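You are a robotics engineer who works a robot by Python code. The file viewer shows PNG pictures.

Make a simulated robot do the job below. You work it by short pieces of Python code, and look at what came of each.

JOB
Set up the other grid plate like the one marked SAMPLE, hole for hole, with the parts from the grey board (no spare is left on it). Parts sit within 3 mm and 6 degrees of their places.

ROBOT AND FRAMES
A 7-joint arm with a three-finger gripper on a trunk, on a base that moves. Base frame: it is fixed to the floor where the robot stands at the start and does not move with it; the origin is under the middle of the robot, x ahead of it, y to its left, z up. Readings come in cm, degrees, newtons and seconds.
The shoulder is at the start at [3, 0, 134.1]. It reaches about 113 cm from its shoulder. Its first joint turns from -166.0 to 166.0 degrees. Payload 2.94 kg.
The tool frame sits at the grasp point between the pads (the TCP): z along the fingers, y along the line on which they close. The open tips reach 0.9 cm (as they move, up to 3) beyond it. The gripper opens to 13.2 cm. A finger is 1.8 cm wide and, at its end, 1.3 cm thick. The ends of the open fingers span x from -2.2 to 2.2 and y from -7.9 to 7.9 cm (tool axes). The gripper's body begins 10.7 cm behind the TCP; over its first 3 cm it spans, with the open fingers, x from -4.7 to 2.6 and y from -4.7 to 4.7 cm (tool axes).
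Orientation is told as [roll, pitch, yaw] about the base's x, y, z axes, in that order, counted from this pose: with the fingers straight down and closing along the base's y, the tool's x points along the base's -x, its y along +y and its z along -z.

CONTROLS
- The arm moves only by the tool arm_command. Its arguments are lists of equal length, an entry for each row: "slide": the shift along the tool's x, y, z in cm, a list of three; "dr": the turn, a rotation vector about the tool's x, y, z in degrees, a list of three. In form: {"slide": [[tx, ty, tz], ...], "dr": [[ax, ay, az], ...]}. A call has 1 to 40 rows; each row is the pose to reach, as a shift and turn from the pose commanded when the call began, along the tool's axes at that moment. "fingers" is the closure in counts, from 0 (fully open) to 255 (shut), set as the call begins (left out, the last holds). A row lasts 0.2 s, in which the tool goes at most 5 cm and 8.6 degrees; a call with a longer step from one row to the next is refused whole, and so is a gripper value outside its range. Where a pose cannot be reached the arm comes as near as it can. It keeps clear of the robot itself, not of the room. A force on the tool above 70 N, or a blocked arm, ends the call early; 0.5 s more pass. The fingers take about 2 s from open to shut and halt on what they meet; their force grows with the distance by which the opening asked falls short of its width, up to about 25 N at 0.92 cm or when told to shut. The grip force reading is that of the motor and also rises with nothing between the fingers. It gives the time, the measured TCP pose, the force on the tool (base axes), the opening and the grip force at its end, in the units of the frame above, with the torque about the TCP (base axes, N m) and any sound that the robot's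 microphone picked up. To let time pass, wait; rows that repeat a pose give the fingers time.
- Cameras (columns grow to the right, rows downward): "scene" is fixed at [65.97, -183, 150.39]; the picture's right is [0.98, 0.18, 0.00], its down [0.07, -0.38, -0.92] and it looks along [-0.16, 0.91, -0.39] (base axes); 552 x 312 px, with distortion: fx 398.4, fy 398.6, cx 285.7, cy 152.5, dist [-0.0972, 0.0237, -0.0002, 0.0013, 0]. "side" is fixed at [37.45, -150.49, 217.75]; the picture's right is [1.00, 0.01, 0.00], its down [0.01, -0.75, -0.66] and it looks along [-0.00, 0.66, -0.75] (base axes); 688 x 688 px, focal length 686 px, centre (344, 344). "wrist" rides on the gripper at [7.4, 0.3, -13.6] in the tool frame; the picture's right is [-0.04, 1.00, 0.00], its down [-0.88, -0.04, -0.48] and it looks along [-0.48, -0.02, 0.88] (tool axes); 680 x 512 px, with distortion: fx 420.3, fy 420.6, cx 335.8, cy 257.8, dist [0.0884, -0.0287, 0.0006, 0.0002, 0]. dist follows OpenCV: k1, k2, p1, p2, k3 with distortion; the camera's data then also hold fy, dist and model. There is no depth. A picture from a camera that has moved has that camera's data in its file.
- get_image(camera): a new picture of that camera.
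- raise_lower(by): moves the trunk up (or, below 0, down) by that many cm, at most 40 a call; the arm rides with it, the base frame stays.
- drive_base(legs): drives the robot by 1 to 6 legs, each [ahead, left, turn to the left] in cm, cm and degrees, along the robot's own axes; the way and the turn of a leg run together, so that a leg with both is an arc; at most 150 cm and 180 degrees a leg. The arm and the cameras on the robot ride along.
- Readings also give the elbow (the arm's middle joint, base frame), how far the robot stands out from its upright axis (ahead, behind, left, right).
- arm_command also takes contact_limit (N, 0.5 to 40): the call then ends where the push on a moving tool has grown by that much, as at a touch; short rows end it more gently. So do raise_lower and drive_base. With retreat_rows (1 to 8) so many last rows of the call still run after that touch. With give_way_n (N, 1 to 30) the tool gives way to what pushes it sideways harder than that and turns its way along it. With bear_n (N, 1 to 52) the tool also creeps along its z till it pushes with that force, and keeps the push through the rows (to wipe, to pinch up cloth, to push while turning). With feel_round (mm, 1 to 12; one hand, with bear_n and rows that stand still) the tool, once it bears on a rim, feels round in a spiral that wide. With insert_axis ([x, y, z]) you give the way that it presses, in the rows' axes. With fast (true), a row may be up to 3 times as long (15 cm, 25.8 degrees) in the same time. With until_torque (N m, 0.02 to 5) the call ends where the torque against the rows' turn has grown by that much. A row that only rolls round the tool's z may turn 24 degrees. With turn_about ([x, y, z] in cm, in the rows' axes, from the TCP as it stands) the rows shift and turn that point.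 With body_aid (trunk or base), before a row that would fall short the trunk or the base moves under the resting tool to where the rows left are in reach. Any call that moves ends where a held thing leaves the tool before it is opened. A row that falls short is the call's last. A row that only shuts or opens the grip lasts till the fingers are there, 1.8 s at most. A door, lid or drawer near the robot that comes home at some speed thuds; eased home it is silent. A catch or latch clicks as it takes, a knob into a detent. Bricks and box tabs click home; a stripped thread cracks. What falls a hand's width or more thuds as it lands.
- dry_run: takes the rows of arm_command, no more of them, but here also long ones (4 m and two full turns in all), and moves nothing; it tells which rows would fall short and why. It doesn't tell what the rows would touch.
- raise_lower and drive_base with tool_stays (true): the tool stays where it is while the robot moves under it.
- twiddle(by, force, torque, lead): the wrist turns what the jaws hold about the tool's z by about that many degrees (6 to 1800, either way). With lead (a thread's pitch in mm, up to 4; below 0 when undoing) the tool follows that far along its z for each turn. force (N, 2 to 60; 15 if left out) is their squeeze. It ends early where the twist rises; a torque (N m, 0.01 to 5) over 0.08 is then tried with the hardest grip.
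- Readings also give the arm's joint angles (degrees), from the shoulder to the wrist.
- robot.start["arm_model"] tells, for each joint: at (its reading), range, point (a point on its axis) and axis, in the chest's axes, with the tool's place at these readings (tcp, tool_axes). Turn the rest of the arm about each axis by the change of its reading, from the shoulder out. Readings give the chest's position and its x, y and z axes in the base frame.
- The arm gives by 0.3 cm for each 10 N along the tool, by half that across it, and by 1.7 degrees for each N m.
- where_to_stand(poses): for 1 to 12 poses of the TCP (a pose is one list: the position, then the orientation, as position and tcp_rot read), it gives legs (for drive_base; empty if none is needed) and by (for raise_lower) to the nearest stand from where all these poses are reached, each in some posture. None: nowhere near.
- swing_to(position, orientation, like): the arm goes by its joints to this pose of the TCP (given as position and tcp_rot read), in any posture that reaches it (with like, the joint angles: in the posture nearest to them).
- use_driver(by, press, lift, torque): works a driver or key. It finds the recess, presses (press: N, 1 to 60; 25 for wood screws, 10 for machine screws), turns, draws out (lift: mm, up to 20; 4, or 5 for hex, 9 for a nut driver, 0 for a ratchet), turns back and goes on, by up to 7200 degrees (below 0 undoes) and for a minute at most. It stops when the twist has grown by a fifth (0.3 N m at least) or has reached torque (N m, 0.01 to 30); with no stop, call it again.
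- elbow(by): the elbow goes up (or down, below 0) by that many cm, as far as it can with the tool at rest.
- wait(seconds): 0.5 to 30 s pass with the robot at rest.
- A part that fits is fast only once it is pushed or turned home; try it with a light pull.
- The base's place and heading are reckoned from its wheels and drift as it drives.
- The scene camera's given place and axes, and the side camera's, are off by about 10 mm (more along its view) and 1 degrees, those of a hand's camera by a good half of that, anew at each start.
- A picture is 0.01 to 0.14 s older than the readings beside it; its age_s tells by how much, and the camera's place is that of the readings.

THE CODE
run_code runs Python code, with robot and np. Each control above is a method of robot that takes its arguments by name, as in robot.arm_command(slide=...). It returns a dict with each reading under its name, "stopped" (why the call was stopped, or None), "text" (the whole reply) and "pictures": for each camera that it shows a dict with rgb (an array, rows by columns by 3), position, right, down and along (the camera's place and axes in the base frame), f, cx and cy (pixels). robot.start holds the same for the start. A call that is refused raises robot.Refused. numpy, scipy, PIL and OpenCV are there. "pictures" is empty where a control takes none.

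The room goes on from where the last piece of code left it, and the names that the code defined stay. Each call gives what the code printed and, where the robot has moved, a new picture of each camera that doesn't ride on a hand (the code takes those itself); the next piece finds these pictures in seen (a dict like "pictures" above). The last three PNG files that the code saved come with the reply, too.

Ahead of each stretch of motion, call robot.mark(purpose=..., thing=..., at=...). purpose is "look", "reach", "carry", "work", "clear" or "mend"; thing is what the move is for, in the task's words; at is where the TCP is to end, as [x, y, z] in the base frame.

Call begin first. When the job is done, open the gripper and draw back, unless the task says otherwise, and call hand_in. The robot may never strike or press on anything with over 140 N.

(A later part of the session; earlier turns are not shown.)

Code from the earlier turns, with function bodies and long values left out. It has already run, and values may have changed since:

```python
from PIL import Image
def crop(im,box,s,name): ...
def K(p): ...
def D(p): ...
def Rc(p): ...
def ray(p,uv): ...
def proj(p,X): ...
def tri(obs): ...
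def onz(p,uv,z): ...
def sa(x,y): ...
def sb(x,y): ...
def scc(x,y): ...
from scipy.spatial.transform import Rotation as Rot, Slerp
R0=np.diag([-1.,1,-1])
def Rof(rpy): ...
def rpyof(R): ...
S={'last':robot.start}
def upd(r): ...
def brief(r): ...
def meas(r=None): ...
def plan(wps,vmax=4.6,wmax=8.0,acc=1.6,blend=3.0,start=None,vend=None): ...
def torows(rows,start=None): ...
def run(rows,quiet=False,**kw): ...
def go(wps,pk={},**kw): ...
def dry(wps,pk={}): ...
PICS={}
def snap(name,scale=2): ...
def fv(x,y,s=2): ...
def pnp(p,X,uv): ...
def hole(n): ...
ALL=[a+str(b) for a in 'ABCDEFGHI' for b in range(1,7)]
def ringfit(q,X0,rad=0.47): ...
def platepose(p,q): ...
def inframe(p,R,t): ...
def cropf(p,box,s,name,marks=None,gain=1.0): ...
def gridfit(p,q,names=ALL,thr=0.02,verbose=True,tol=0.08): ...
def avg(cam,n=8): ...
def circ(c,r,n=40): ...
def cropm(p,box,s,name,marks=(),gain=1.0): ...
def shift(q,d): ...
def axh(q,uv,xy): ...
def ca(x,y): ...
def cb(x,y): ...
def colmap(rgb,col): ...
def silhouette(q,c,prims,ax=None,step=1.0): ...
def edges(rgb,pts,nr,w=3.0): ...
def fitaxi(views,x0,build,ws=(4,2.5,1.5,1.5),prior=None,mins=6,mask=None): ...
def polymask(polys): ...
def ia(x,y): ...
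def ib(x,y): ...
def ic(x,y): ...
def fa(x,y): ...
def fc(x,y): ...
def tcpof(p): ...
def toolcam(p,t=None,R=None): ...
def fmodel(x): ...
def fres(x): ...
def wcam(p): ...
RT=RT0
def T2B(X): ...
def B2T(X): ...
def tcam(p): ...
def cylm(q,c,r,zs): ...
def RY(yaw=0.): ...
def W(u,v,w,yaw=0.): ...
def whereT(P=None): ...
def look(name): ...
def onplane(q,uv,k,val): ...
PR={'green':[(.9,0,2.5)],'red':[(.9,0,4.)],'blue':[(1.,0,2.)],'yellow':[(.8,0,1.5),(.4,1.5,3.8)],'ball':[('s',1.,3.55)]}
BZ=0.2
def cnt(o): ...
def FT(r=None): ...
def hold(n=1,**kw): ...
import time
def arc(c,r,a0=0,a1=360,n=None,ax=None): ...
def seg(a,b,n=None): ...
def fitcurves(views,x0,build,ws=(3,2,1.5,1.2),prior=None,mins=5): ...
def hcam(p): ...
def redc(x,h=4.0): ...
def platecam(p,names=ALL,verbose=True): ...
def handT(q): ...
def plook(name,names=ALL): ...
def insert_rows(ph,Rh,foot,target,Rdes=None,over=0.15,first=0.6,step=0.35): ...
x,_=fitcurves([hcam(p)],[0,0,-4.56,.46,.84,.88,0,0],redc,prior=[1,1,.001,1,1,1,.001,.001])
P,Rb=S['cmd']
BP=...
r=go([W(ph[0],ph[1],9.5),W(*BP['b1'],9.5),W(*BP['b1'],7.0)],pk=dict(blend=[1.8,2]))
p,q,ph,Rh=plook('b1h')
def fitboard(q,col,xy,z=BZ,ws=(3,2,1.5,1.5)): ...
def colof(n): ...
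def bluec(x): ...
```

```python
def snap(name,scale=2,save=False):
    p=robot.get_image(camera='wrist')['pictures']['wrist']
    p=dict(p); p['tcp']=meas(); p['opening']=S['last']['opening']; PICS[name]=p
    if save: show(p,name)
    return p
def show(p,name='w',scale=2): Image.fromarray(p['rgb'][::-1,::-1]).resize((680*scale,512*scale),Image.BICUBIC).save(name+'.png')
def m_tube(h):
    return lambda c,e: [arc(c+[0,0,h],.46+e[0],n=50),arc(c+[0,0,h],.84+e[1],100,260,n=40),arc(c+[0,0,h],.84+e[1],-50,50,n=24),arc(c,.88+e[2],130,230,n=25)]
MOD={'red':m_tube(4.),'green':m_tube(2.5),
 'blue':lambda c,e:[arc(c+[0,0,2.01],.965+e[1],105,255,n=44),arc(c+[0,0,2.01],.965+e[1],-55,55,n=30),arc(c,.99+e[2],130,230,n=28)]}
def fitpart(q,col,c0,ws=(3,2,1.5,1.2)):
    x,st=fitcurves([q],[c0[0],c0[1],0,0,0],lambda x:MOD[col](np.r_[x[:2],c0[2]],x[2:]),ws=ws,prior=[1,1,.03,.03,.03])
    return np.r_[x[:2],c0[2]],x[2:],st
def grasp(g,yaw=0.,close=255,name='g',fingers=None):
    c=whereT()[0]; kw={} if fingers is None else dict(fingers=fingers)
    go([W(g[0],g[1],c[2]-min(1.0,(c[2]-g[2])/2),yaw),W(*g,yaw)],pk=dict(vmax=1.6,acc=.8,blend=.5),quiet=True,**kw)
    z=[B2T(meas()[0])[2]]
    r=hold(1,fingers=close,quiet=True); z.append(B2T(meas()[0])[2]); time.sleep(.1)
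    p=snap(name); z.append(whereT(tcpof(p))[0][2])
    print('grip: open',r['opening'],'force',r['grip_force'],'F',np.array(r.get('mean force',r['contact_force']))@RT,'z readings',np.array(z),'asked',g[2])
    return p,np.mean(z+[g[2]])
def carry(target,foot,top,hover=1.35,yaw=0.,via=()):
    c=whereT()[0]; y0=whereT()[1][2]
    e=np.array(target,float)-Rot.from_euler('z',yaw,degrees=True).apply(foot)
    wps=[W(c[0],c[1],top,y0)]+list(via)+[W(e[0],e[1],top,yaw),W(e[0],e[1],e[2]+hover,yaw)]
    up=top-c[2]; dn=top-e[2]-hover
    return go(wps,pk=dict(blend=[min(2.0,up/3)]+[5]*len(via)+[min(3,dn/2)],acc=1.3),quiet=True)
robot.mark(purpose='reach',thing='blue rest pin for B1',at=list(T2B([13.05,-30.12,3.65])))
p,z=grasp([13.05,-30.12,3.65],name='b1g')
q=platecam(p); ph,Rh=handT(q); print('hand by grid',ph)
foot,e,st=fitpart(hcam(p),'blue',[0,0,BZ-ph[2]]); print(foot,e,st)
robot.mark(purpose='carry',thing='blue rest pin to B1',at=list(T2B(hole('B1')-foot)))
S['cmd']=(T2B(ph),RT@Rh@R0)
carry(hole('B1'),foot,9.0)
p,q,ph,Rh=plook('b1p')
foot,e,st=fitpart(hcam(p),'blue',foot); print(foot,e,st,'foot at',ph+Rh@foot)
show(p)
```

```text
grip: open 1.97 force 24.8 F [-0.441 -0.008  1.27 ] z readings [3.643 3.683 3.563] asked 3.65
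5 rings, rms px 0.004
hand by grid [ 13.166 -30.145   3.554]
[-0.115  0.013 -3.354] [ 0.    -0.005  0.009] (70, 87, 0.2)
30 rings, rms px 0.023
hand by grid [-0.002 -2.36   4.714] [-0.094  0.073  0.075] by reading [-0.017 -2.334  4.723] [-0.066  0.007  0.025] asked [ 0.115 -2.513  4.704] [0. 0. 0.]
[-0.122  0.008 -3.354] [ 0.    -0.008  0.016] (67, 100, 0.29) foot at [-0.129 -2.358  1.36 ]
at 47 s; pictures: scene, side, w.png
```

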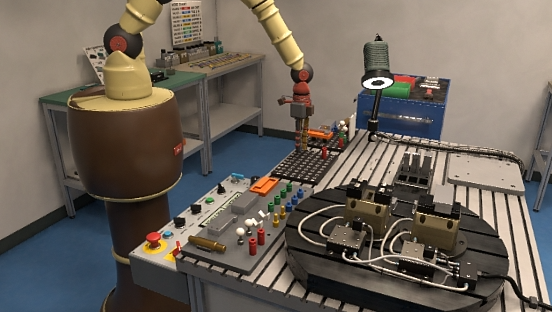

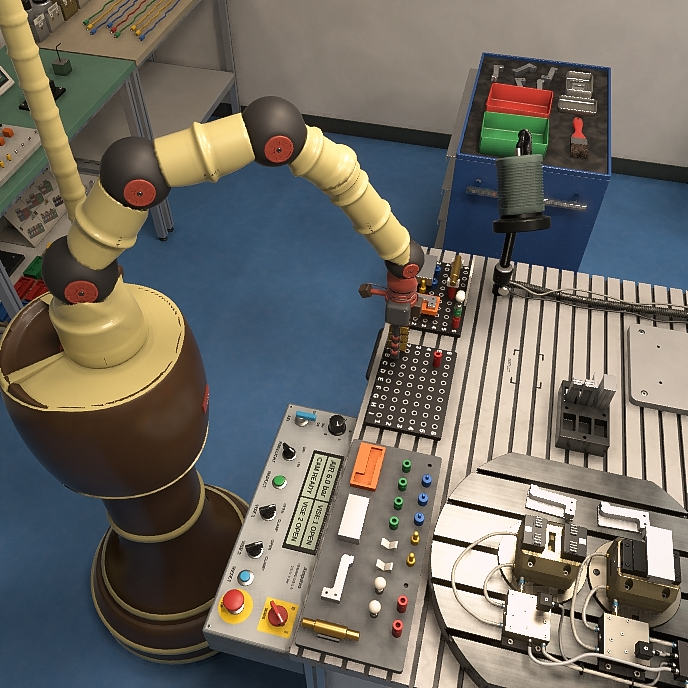

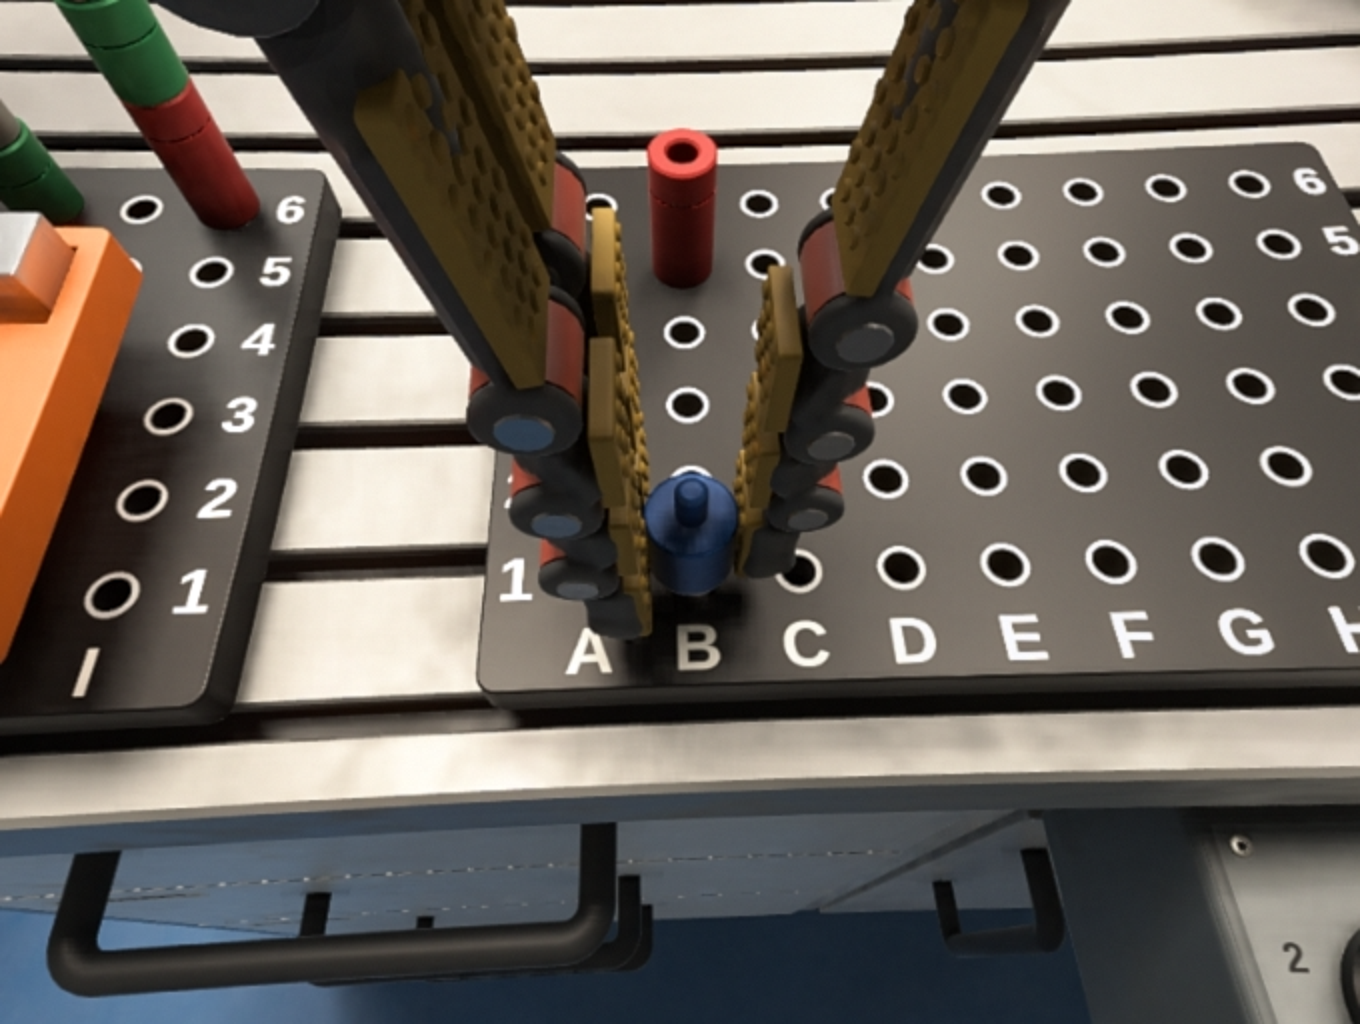

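```python
DATA=[]
def step_to(target,foot,ph,Rh,zfoot,name,yaw=0.,gain=(1,1),bias=(0,0)):
    f=ph+Rh@foot; d=np.r_[(np.array(target[:2])-f[:2])*gain+bias,target[2]+zfoot-f[2]]
    Rb=S['cmd'][1]
    run([(T2B(ph+d*[.7,.7,.45]),Rb),(T2B(ph+d),Rb)],quiet=True)
    p,q,ph2,Rh2=plook(name); print('asked',d,'got',ph2-ph,'foot at',ph2+Rh2@foot); DATA.append((name,d,ph2-ph))
    return p,q,ph2,Rh2
p,q,ph,Rh=step_to(hole('B1'),foot,ph,Rh,1.12,'b1q')
cropf(p,(590,430,800,650),10,'a.png',[proj(hcam(p),c) for c in MOD['blue'](foot,e)],gain=1.6);
```

```text
30 rings, rms px 0.024
hand by grid [ 0.117 -2.523  4.514] [-0.1    0.056  0.072] by reading [ 0.058 -2.492  4.375] [-0.075 -0.01   0.043] asked [ 0.126 -2.502  4.473] [-0.094  0.073  0.075]
asked [ 0.129 -0.142 -0.24 ] got [ 0.119 -0.163 -0.2  ] foot at [-0.008 -2.521  1.16 ]
at 49 s; pictures: scene, side, a.png
```

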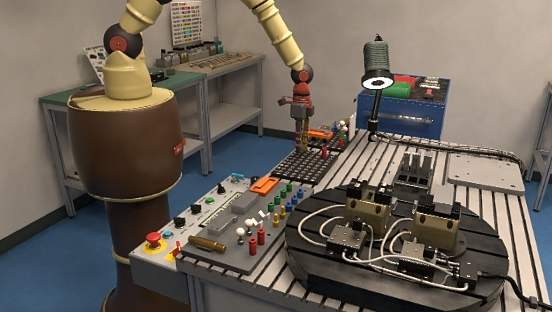

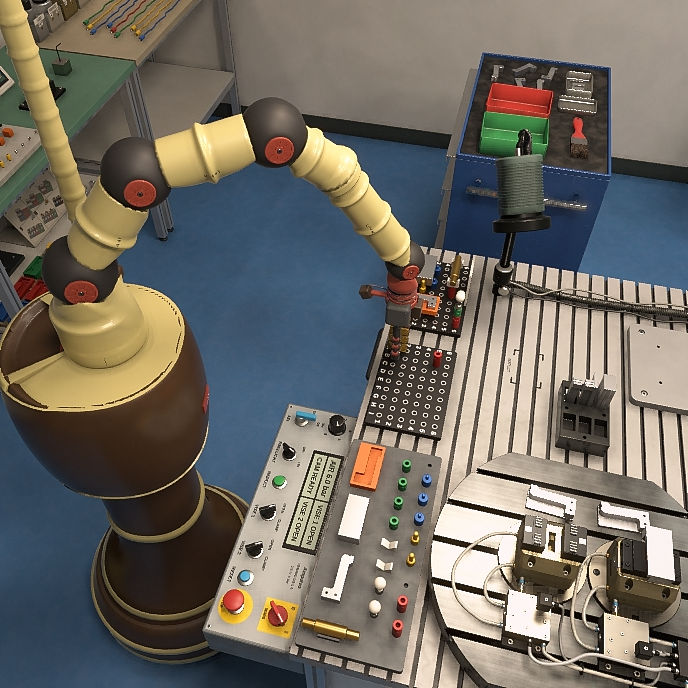

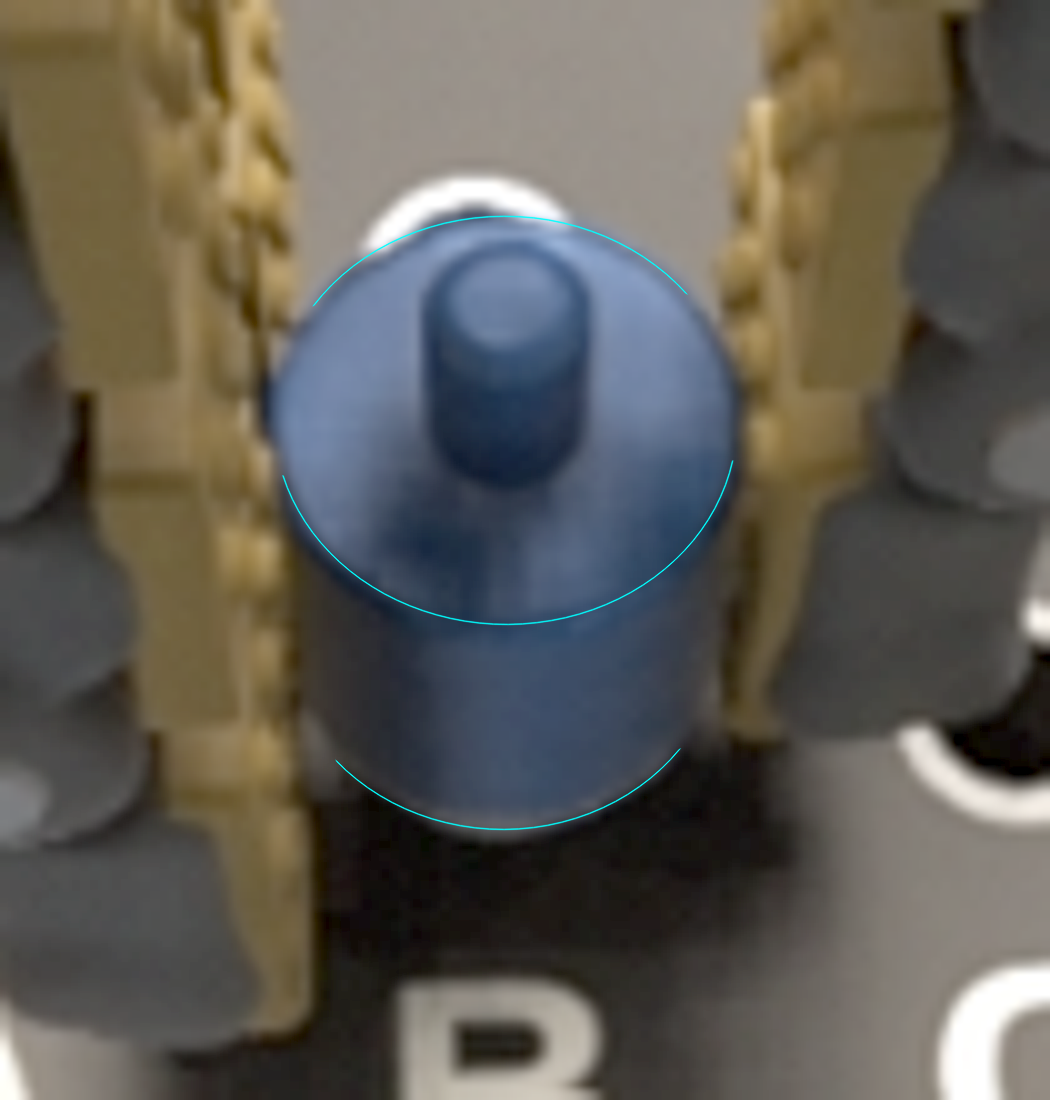

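```python
def seat(target,foot,ph,Rh,name,over=0.25,limit=8,step=0.25,corr=True):
    f=ph+Rh@foot; d=np.array(target,float)-f
    if not corr: d[:2]=0
    Rb=S['cmd'][1]; tot=-d[2]+over; n=int(np.ceil(tot/step))
    rows=[(T2B(ph+[d[0],d[1],-tot*k/n]),Rb) for k in range(1,n+1)]
    r=run(rows,quiet=True,contact_limit=limit)
    print('F',np.array(r['contact_force'])@RT,'stop',r['stopped'])
    p,q,ph2,Rh2=plook(name); f=ph2+Rh2@foot; print('foot at',f,'off',f-target); DATA.append((name,d,ph2-ph))
    return p,q,ph2,Rh2,f-target
p,q,ph,Rh,off=seat(hole('B1'),foot,ph,Rh,'b1i')
print(fitpart(hcam(p),'blue',foot))
```

```text
F [-2.668 -0.051  4.5  ] stop None
29 rings, rms px 0.022
hand by grid [ 0.147 -2.529  3.374] [-0.032  0.156  0.081] by reading [ 0.168 -2.425  3.388] [-0.139  0.125  0.002] asked [ 0.125 -2.502  3.103] [-0.1    0.056  0.072]
foot at [ 0.016 -2.524  0.02 ] off [ 0.016 -0.024  0.02 ]
(array([-0.124,  0.005, -3.354]), array([ 0.   , -0.013,  0.009]), (64, 98, 0.27))
at 50 s; pictures: scene, side
```

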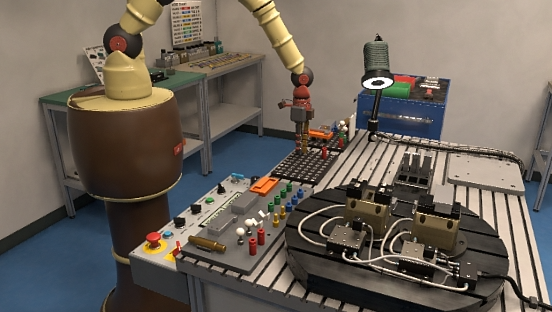

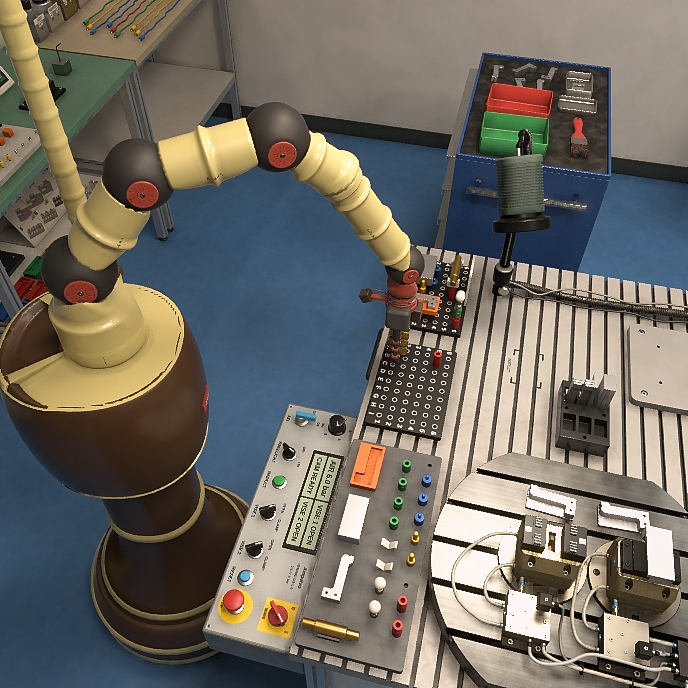

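```python
def release(opening,thing,ph,rise=0.15):
    robot.mark(purpose='clear',thing=thing,at=list(map(float,T2B(ph))))
    P,R=S['cmd']; r=run([(P,R)],fingers=cnt(opening),quiet=True); return r
def toboard(xy,w,top,opening,thing,gz,yaw=0.,via=()):
    c,a=whereT()
    robot.mark(purpose='reach',thing=thing,at=list(map(float,T2B([*xy,gz]))))
    top=max(top,w)
    wps=[W(c[0],c[1],top,a[2])]+list(via)+[W(*xy,top,yaw)]+([W(*xy,w,yaw)] if top>w+.01 else [])
    go(wps,pk=dict(blend=[min(2.0,(top-c[2])/3)]+[5]*len(via)+[min(3,max(top-w,0.01)/2)],acc=1.3),quiet=True,fingers=cnt(opening))
    time.sleep(.3)
def anycam(p):
    """plate-frame camera: by the grid where enough rings show, else by the readings"""
    q=tcam(p); n=0
    for h in ALL:
        u=proj(q,hole(h))[0]
        if 15<u[0]<665 and 15<u[1]<497 and ringfit(q,hole(h))[1]<0.012: n+=1
    if n>=5:
        try:
            q2=platecam(p,verbose=False)
            if np.linalg.norm(q2['position']-q['position'])<0.45: return q2,True
        except Exception as ex: pass
    return q,False
def pick(n,col,gz,name=None):
    p=snap(n+'h'); q,ok=anycam(p); ph,Rh=handT(q); asked=whereT()[0]
    S['cmd']=(T2B(ph),RT@Rh@R0)
    c,e,st=fitpart(q,col,[*BP[n],BZ],ws=(4,2.5,1.5,1.2)); print(n,'hover',ph,'asked',asked,'grid',ok,'part',c,st)
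    assert np.linalg.norm(c[:2]-BP[n])<0.3
    p,z=grasp([c[0]-0.05,c[1]-0.015,gz],name=n+'g')
    q,ok=anycam(p); ph,Rh=handT(q)
    if ok: z=ph[2]
    foot,e,st=fitpart(hcam(p),col,[0,0,BZ-z],ws=(4,2.5,1.5,1.2)); print('foot in hand',foot,st,'grid',ok)
    S['cmd']=(T2B([ph[0],ph[1],z]),RT@Rh@R0)
    return foot
def seat(target,foot,ph,Rh,name,over=0.18,limit=8,step=0.25,peg=1.0):
    f=ph+Rh@foot; d=np.array(target,float)-f
    Rb=S['cmd'][1]; tot=-d[2]+over; z1=max(0.03,min(0.12,(-d[2]-peg)*.4)); n=int(np.ceil((tot-z1)/step))
    rows=[(T2B(ph+[d[0],d[1],-z1]),Rb)]+[(T2B(ph+[d[0],d[1],-z1-(tot-z1)*k/n]),Rb) for k in range(1,n+1)]
    r=run(rows,quiet=True,contact_limit=limit)
    print('F',np.array(r['contact_force'])@RT,'stop',r['stopped'])
    p,q,ph2,Rh2=plook(name); f=ph2+Rh2@foot; print('foot at',f,'off',f-target); DATA.append((name,d,ph2-ph))
    return p,q,ph2,Rh2,f-target
def place(n,col,foot,target,top,thing,hover=1.35):
    global ph,Rh,q,p
    robot.mark(purpose='carry',thing=thing,at=list(map(float,T2B(target-foot))))
    carry(target,foot,top,hover)
    p,q,ph,Rh=plook(n+'p')
    f2,e,st=fitpart(hcam(p),col,foot); print('foot in hand',f2,st,'at',ph+Rh@f2)
    assert np.linalg.norm(f2-foot)<0.12 and (ph+Rh@f2)[2]-target[2]>1.05
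    p,q,ph,Rh,off=seat(target,f2,ph,Rh,n+'i')
    S['foot']=f2
    return abs(off[2])<0.17 and np.linalg.norm(off[:2])<0.15
release(3.0,'blue rest pin in B1',ph)
toboard(BP['b2'],7.0,8.0,3.0,'blue rest pin for B3',3.7)
foot=pick('b2','blue',3.75)
ok=place('b2','blue',foot,hole('B3'),8.5,'blue rest pin to B3'); print(ok); show(p)
```

```text
b2 hover [ 13.137 -34.593   6.771] asked [ 13.05 -34.5    7.  ] grid False part [ 13.055 -34.516   0.2  ] (88, 102, 0.24)
grip: open 1.92 force 24.8 F [-0.045 -1.094 -0.04 ] z readings [3.913 3.973 3.849] asked 3.75
foot in hand [ 0.227  0.047 -3.671] (72, 93, 0.25) grid False
32 rings, rms px 0.033
hand by grid [ 4.801 -2.717  4.878] [0.052 0.054 0.026] by reading [ 4.856 -2.691  4.747] [ 0.027 -0.026 -0.063] asked [ 4.773 -2.547  5.021] [0. 0. 0.]
foot in hand [ 0.216  0.052 -3.671] (69, 102, 0.42) at [ 5.014 -2.661  1.206]
F [-0.363 -1.019  4.3  ] stop None
30 rings, rms px 0.040
hand by grid [ 4.818 -2.517  3.68 ] [0.017 0.1   0.018] by reading [ 4.851 -2.579  3.676] [ 0.019  0.057 -0.007] asked [ 4.788 -2.555  3.492] [0.052 0.054 0.026]
foot at [ 5.027 -2.464  0.008] off [0.027 0.036 0.008]
True
at 64 s; pictures: scene, side, w.png
```

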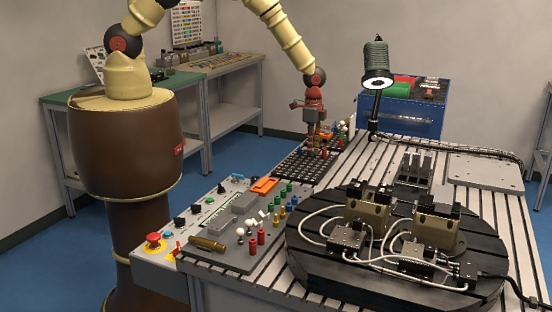

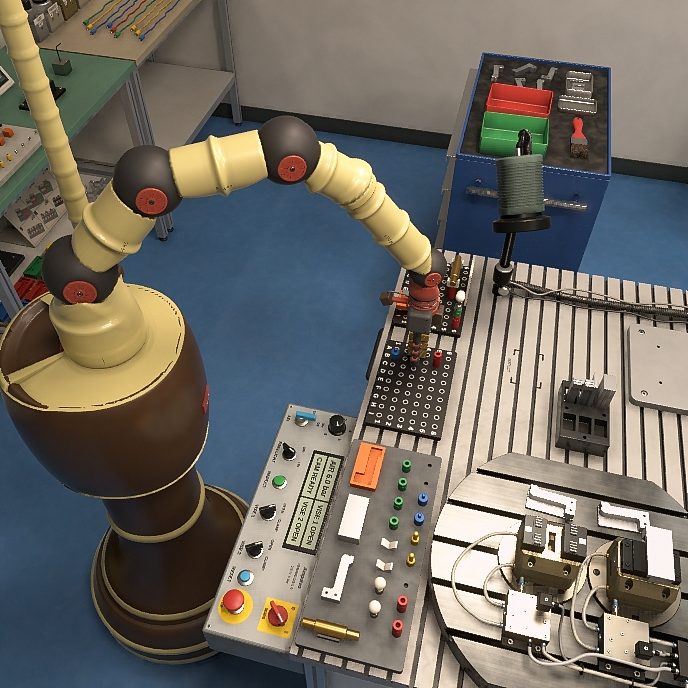

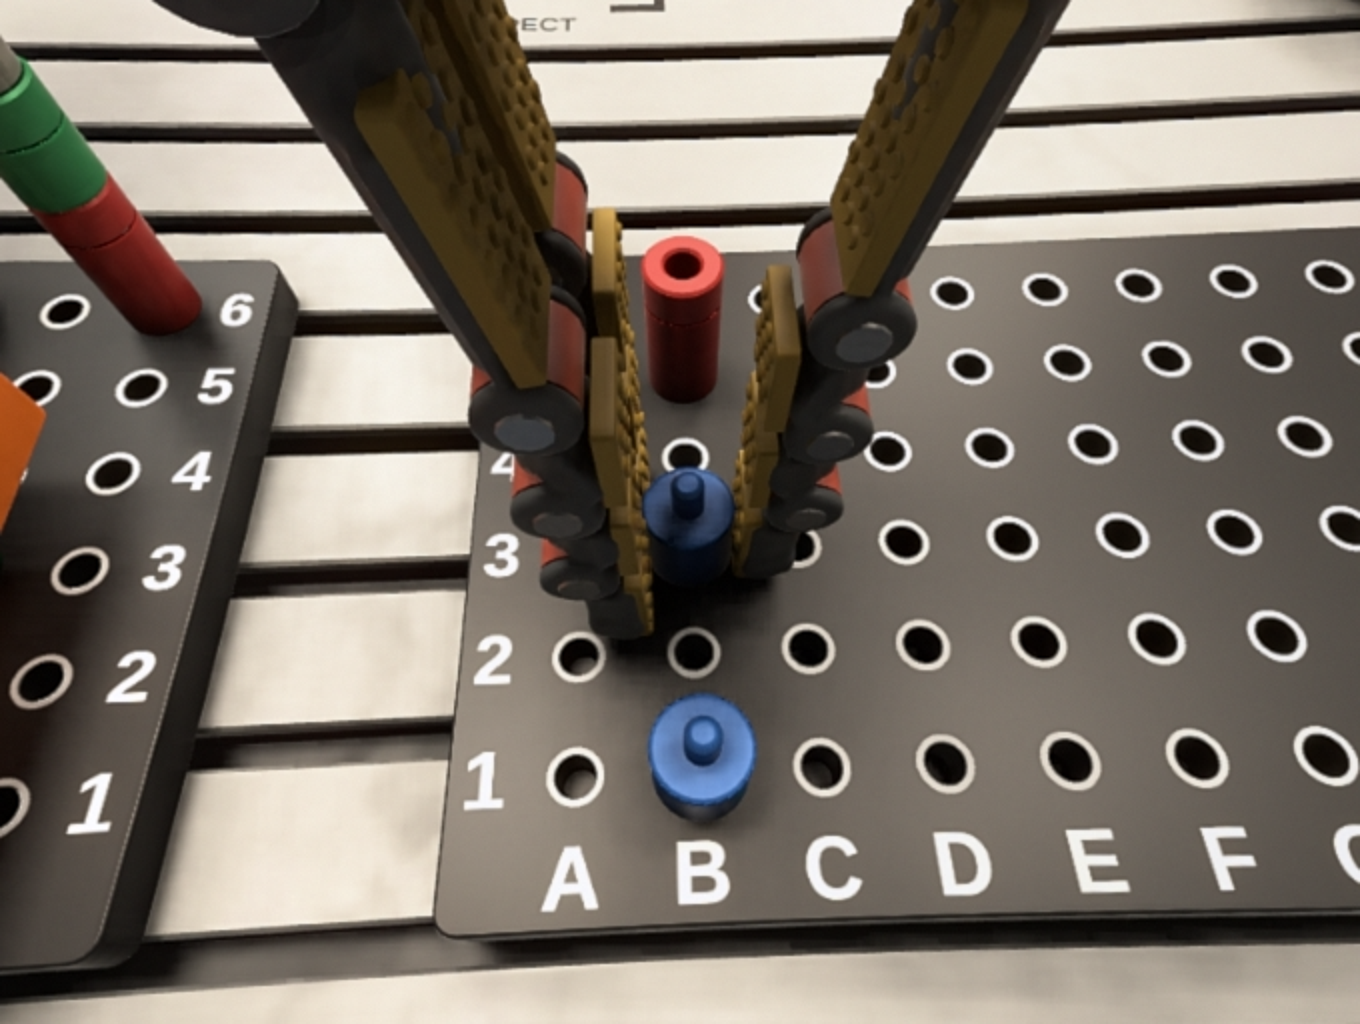

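```python
del BP['b1'],BP['b2']
EMPTY=[(13.05,-30.1),(13.05,-34.5),(13.05,-56.5)]
for n,k in [('b3',2),('b4',3),('y1',4),('y2',5),('r2',7),('r3',8)]: BP[n]=(13.05,-30.1-4.4*k)
for n,k in [('g1',0),('g2',1),('g3',2),('g4',3),('v1',4),('v2',5),('ball1',6),('ball2',7)]: BP[n]=(8.45,-32.3-4.4*k)
release(2.8,'blue rest pin in B3',ph)
toboard(BP['y1'],7.8,8.7,2.8,'yellow stop pin for A2',3.7)
p=snap('y1h',save=True); q=tcam(p); print(handT(q)[0])
cropf(p,(560,480,820,700),8,'a.png',[proj(q,circ([*BP['y1'],BZ+z],r)) for z,r in ((0,.8),(1.5,.8),(3.8,.4))],gain=1.2);
```

```text
[ 13.121 -47.783   7.787]
at 69 s; pictures: scene, side, y1h.png, a.png
```

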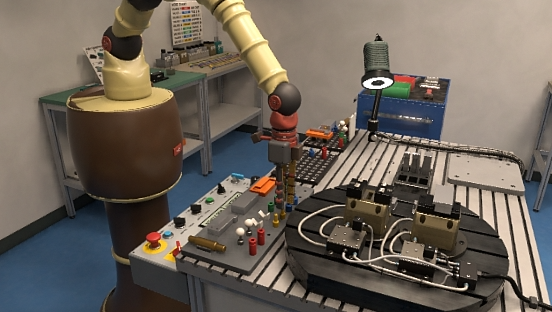

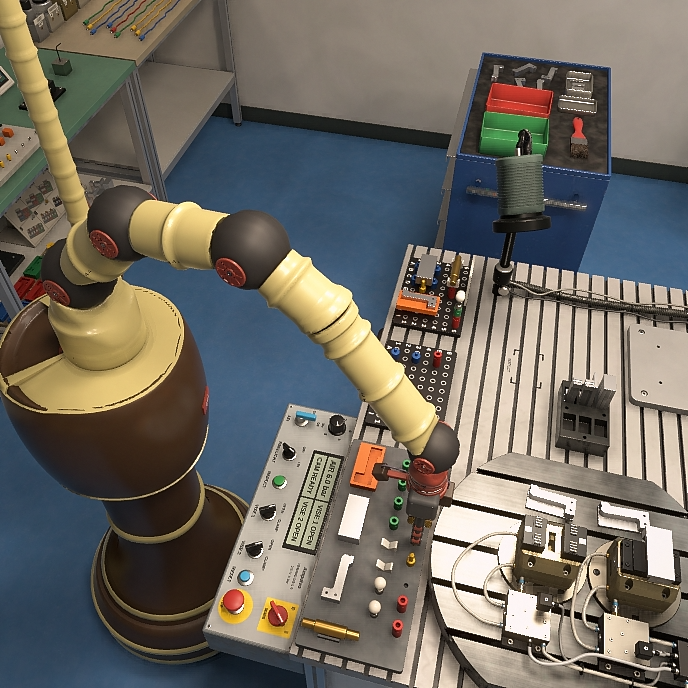

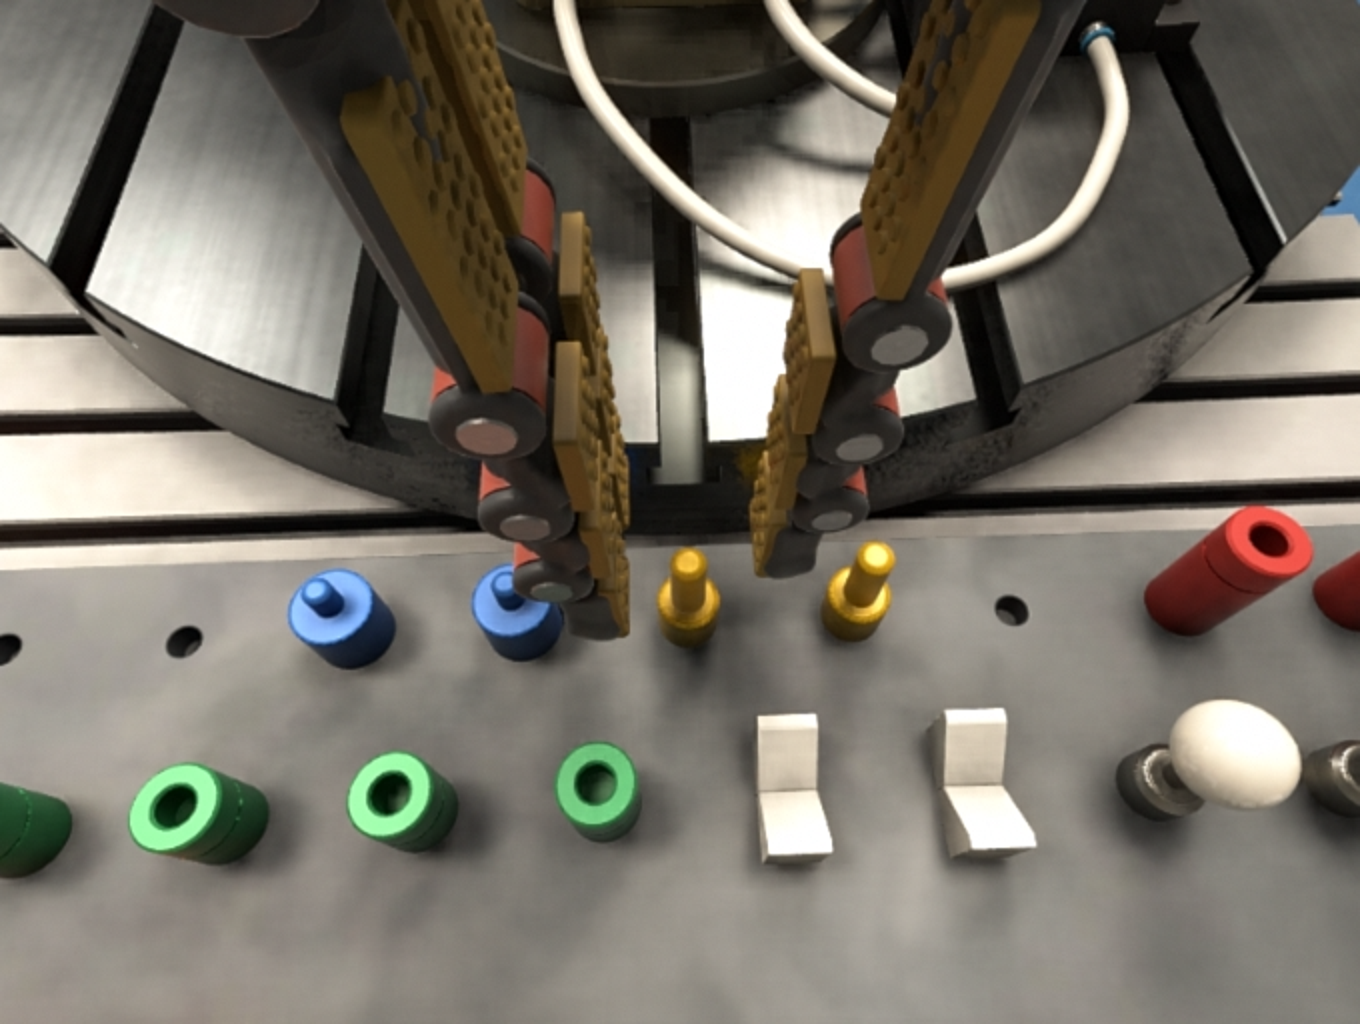

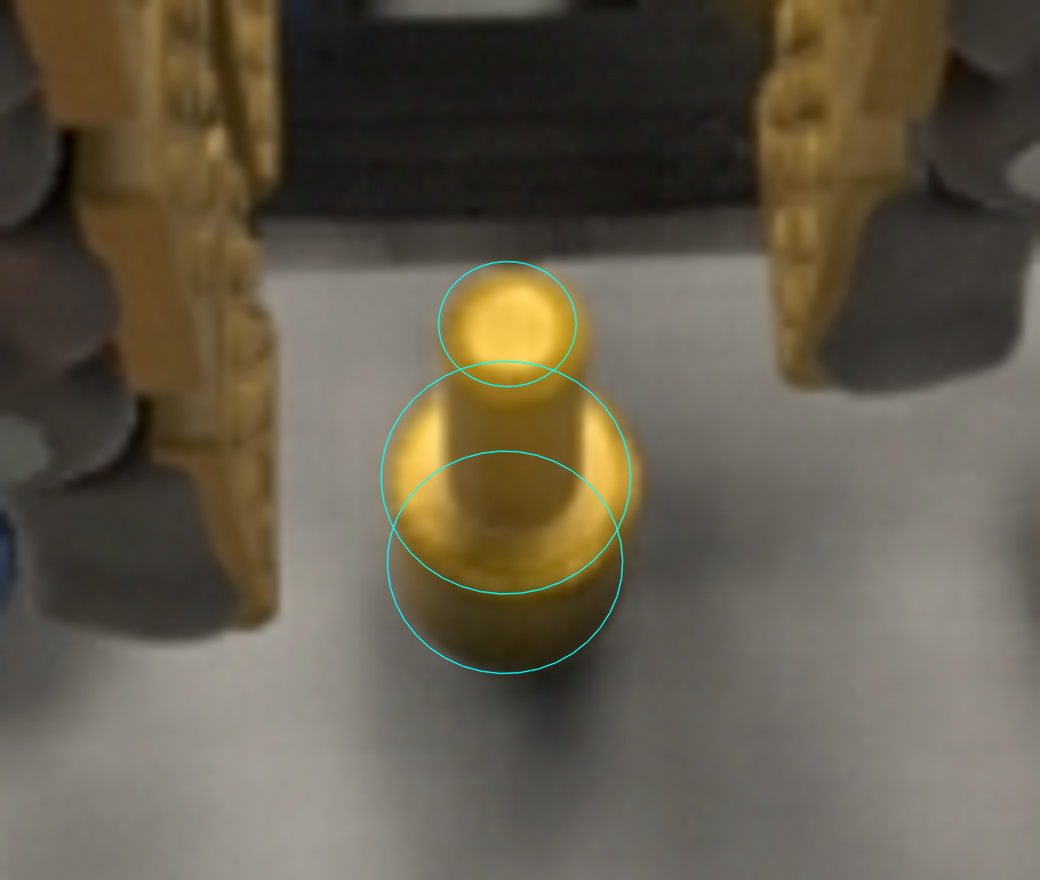

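```python
FNARROW=polymask([[(230,0),(480,0),(600,215),(635,470),(660,640),(560,642),(505,590),(470,520),(420,420),(400,320)],[(900,0),(1090,0),(965,330),(910,440),(878,520),(822,578),(728,580),(730,470),(760,265),(820,220)]])
def boardcam(p,skip=(),fm=FNARROW,verbose=True):
    q=tcam(p); q['fmask']=fm; cur=[]; cnt_=0
    def vis(c):
        u=proj(q,c)[0]; return 22<u[0]<658 and 22<u[1]<490 and not fm[int(u[1]),int(u[0])]
    for h in EMPTY:
        if vis([*h,BZ]): cur.append(('h',np.r_[h,BZ])); 
    for n,xy in BP.items():
        if n in skip or n[0] in 'yv' or n.startswith('ball'): continue
        hh={'g':2.5,'r':4.,'b':2.01}[n[0]]
        if vis([*xy,BZ+hh]): cur.append((n[0],np.r_[xy,BZ+hh]))
    c0=q['position'].copy()
    def bld(x):
        Rz=Rot.from_rotvec(np.radians(x[3:6])*10).as_matrix(); out=[]
        for k,c in cur:
            cs=[arc(c,.43+x[6],n=30)] if k=='h' else ([arc(c,.965,n=50)] if k=='b' else [arc(c,.46,n=30),arc(c,.845,n=40)])
            out+=[(a-c0-x[:3])@Rz+c0 for a in cs]
        return out
    x,st=fitcurves([q],np.zeros(7),bld,ws=(3.5,2,1.3,1.0),prior=[.2,.2,.2,.002,.002,.02,.03])
    Rz=Rot.from_rotvec(np.radians(x[3:6])*10).as_matrix()
    q2=dict(q); q2['position']=c0+x[:3]; q2['right'],q2['down'],q2['along']=(Rz@Rc(q)).T
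    if verbose: print('board fit',len(cur),'features',x[:3],x[3:6]*10,st)
    return q2
q=boardcam(p); print(handT(q)[0])
for k in ['b2g','b2h']: print(k,handT(boardcam(PICS[k]))[0],handT(tcam(PICS[k]))[0])
def yel(c,e,x=(3.72,.41,1.4,.79,.79)):
    return [arc(c+[0,0,x[0]],x[1],-80,80,n=30),seg(c+[0,x[1],1.7],c+[0,x[1],3.5],16),seg(c+[0,-x[1],1.7],c+[0,-x[1],3.5],16),arc(c+[0,0,x[2]],x[3],50,90,n=10),arc(c+[0,0,x[2]],x[3],-90,-50,n=10),arc(c,x[4],120,240,n=30)]
x,st=fitcurves([q],[*BP['y1'],3.72,.41,1.4,.79,.79],lambda x:yel(np.r_[x[:2],BZ],0,x[2:]),prior=[.01,1,1,1,.1,1,1]); print(x,st)
cropf(p,(560,480,820,700),8,'a.png',[proj(q,c) for c in yel(np.r_[x[:2],BZ],0,x[2:])],gain=1.2);
```

```text
board fit 7 features [0.01  0.041 0.02 ] [ 0.005 -0.002  0.032] (348, 353, 0.27)
[ 13.132 -47.735   7.808]
board fit 6 features [ 0.021 -0.116  0.093] [-0.001 -0.     0.048] (224, 251, 0.32)
b2g [ 12.824 -34.458   3.942] [ 12.802 -34.349   3.849]
board fit 8 features [-0.046  0.03   0.046] [ 0.001 -0.    -0.032] (337, 350, 0.3)
b2h [ 13.091 -34.568   6.817] [ 13.137 -34.593   6.771]
[ 13.05  -47.696   3.62    0.429   1.399   0.731   0.778] (78, 98, 0.16)
at 69 s; pictures: a.png
```

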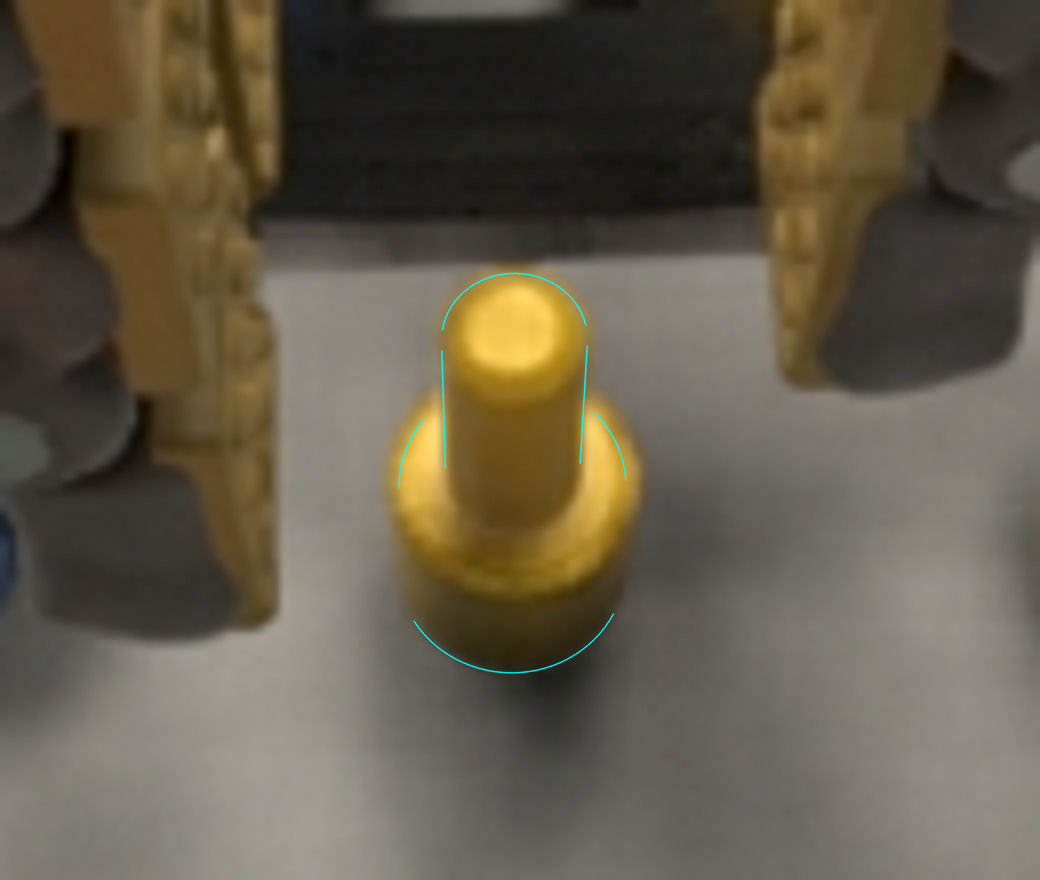

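```python
MOD['yellow']=lambda c,e:[arc(c+[0,0,3.65],.425+e[0],-80,80,n=30),seg(c+[0,.425+e[0],1.7],c+[0,.425+e[0],3.5],16),seg(c+[0,-.425-e[0],1.7],c+[0,-.425-e[0],3.5],16),arc(c,.785+e[2],125,235,n=30)]
def pick(n,col,gz,fingers=None):
    p=snap(n+'h'); q=boardcam(p); ph,Rh=handT(q); asked=whereT()[0]
    S['cmd']=(T2B(ph),RT@Rh@R0); c=np.r_[BP[n],BZ]
    if col in MOD:
        c2,e,st=fitpart(q,col,c,ws=(3,2,1.5,1.2)); print(n,'hover',ph,'asked',asked,'part',c2,st)
        assert np.linalg.norm(c2-c)<0.15
    p,z=grasp([c[0],c[1]-0.02,gz],name=n+'g',fingers=fingers)
    q=boardcam(p,skip=[n]); ph,Rh=handT(q); print('hand at grip',ph,'z by readings',z)
    ph[2]=(ph[2]+z)/2
    known=Rh.T@(c-ph); foot=known
    if col in MOD:
        foot,e,st=fitpart(hcam(p),col,known,ws=(3,2,1.5,1.2)); print('foot in hand',foot,st,'by hole',known)
    S['cmd']=(T2B(ph),RT@Rh@R0); S['known']=known
    EMPTY.append(BP.pop(n))
    return foot
foot=pick('y1','yellow',3.72)
robot.mark(purpose='carry',thing='yellow stop pin to A2',at=list(map(float,T2B(hole('A2')-foot))))
carry(hole('A2'),foot,9.2,1.35)
p,q,ph,Rh=plook('y1p')
f2,e,st=fitpart(hcam(p),'yellow',foot); print('foot in hand',f2,e,st,'at',ph+Rh@f2)
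show(p)
cropf(p,(590,430,800,650),10,'a.png',[proj(hcam(p),c) for c in MOD['yellow'](f2,e)],gain=1.6);
```

```text
board fit 7 features [0.011 0.04  0.021] [ 0.005 -0.002  0.033] (348, 352, 0.24)
y1 hover [ 13.132 -47.737   7.808] asked [ 13.05 -47.7    7.8 ] part [ 13.045 -47.698   0.2  ] (77, 88, 0.18)
grip: open 1.51 force 25.0 F [ 0.175 -0.616  0.18 ] z readings [3.783 3.723 3.635] asked 3.72
board fit 6 features [ 0.097 -0.001  0.062] [ 0.003 -0.003  0.126] (253, 289, 0.31)
hand at grip [ 13.    -47.656   3.697] z by readings 3.7154040041463365
foot in hand [ 0.102  0.063 -3.506] (70, 92, 0.29) by hole [ 0.059 -0.038 -3.506]
32 rings, rms px 0.026
hand by grid [ 2.427 -0.291  4.723] [ 0.128 -0.224  0.036] by reading [ 2.368 -0.321  4.647] [ 0.095 -0.185  0.001] asked [ 2.398 -0.063  4.856] [0. 0. 0.]
foot in hand [ 0.147  0.085 -3.506] [-0.003  0.    -0.017] (73, 91, 0.22) at [ 2.588 -0.198  1.218]
at 76 s; pictures: scene, side, w.png, a.png
```

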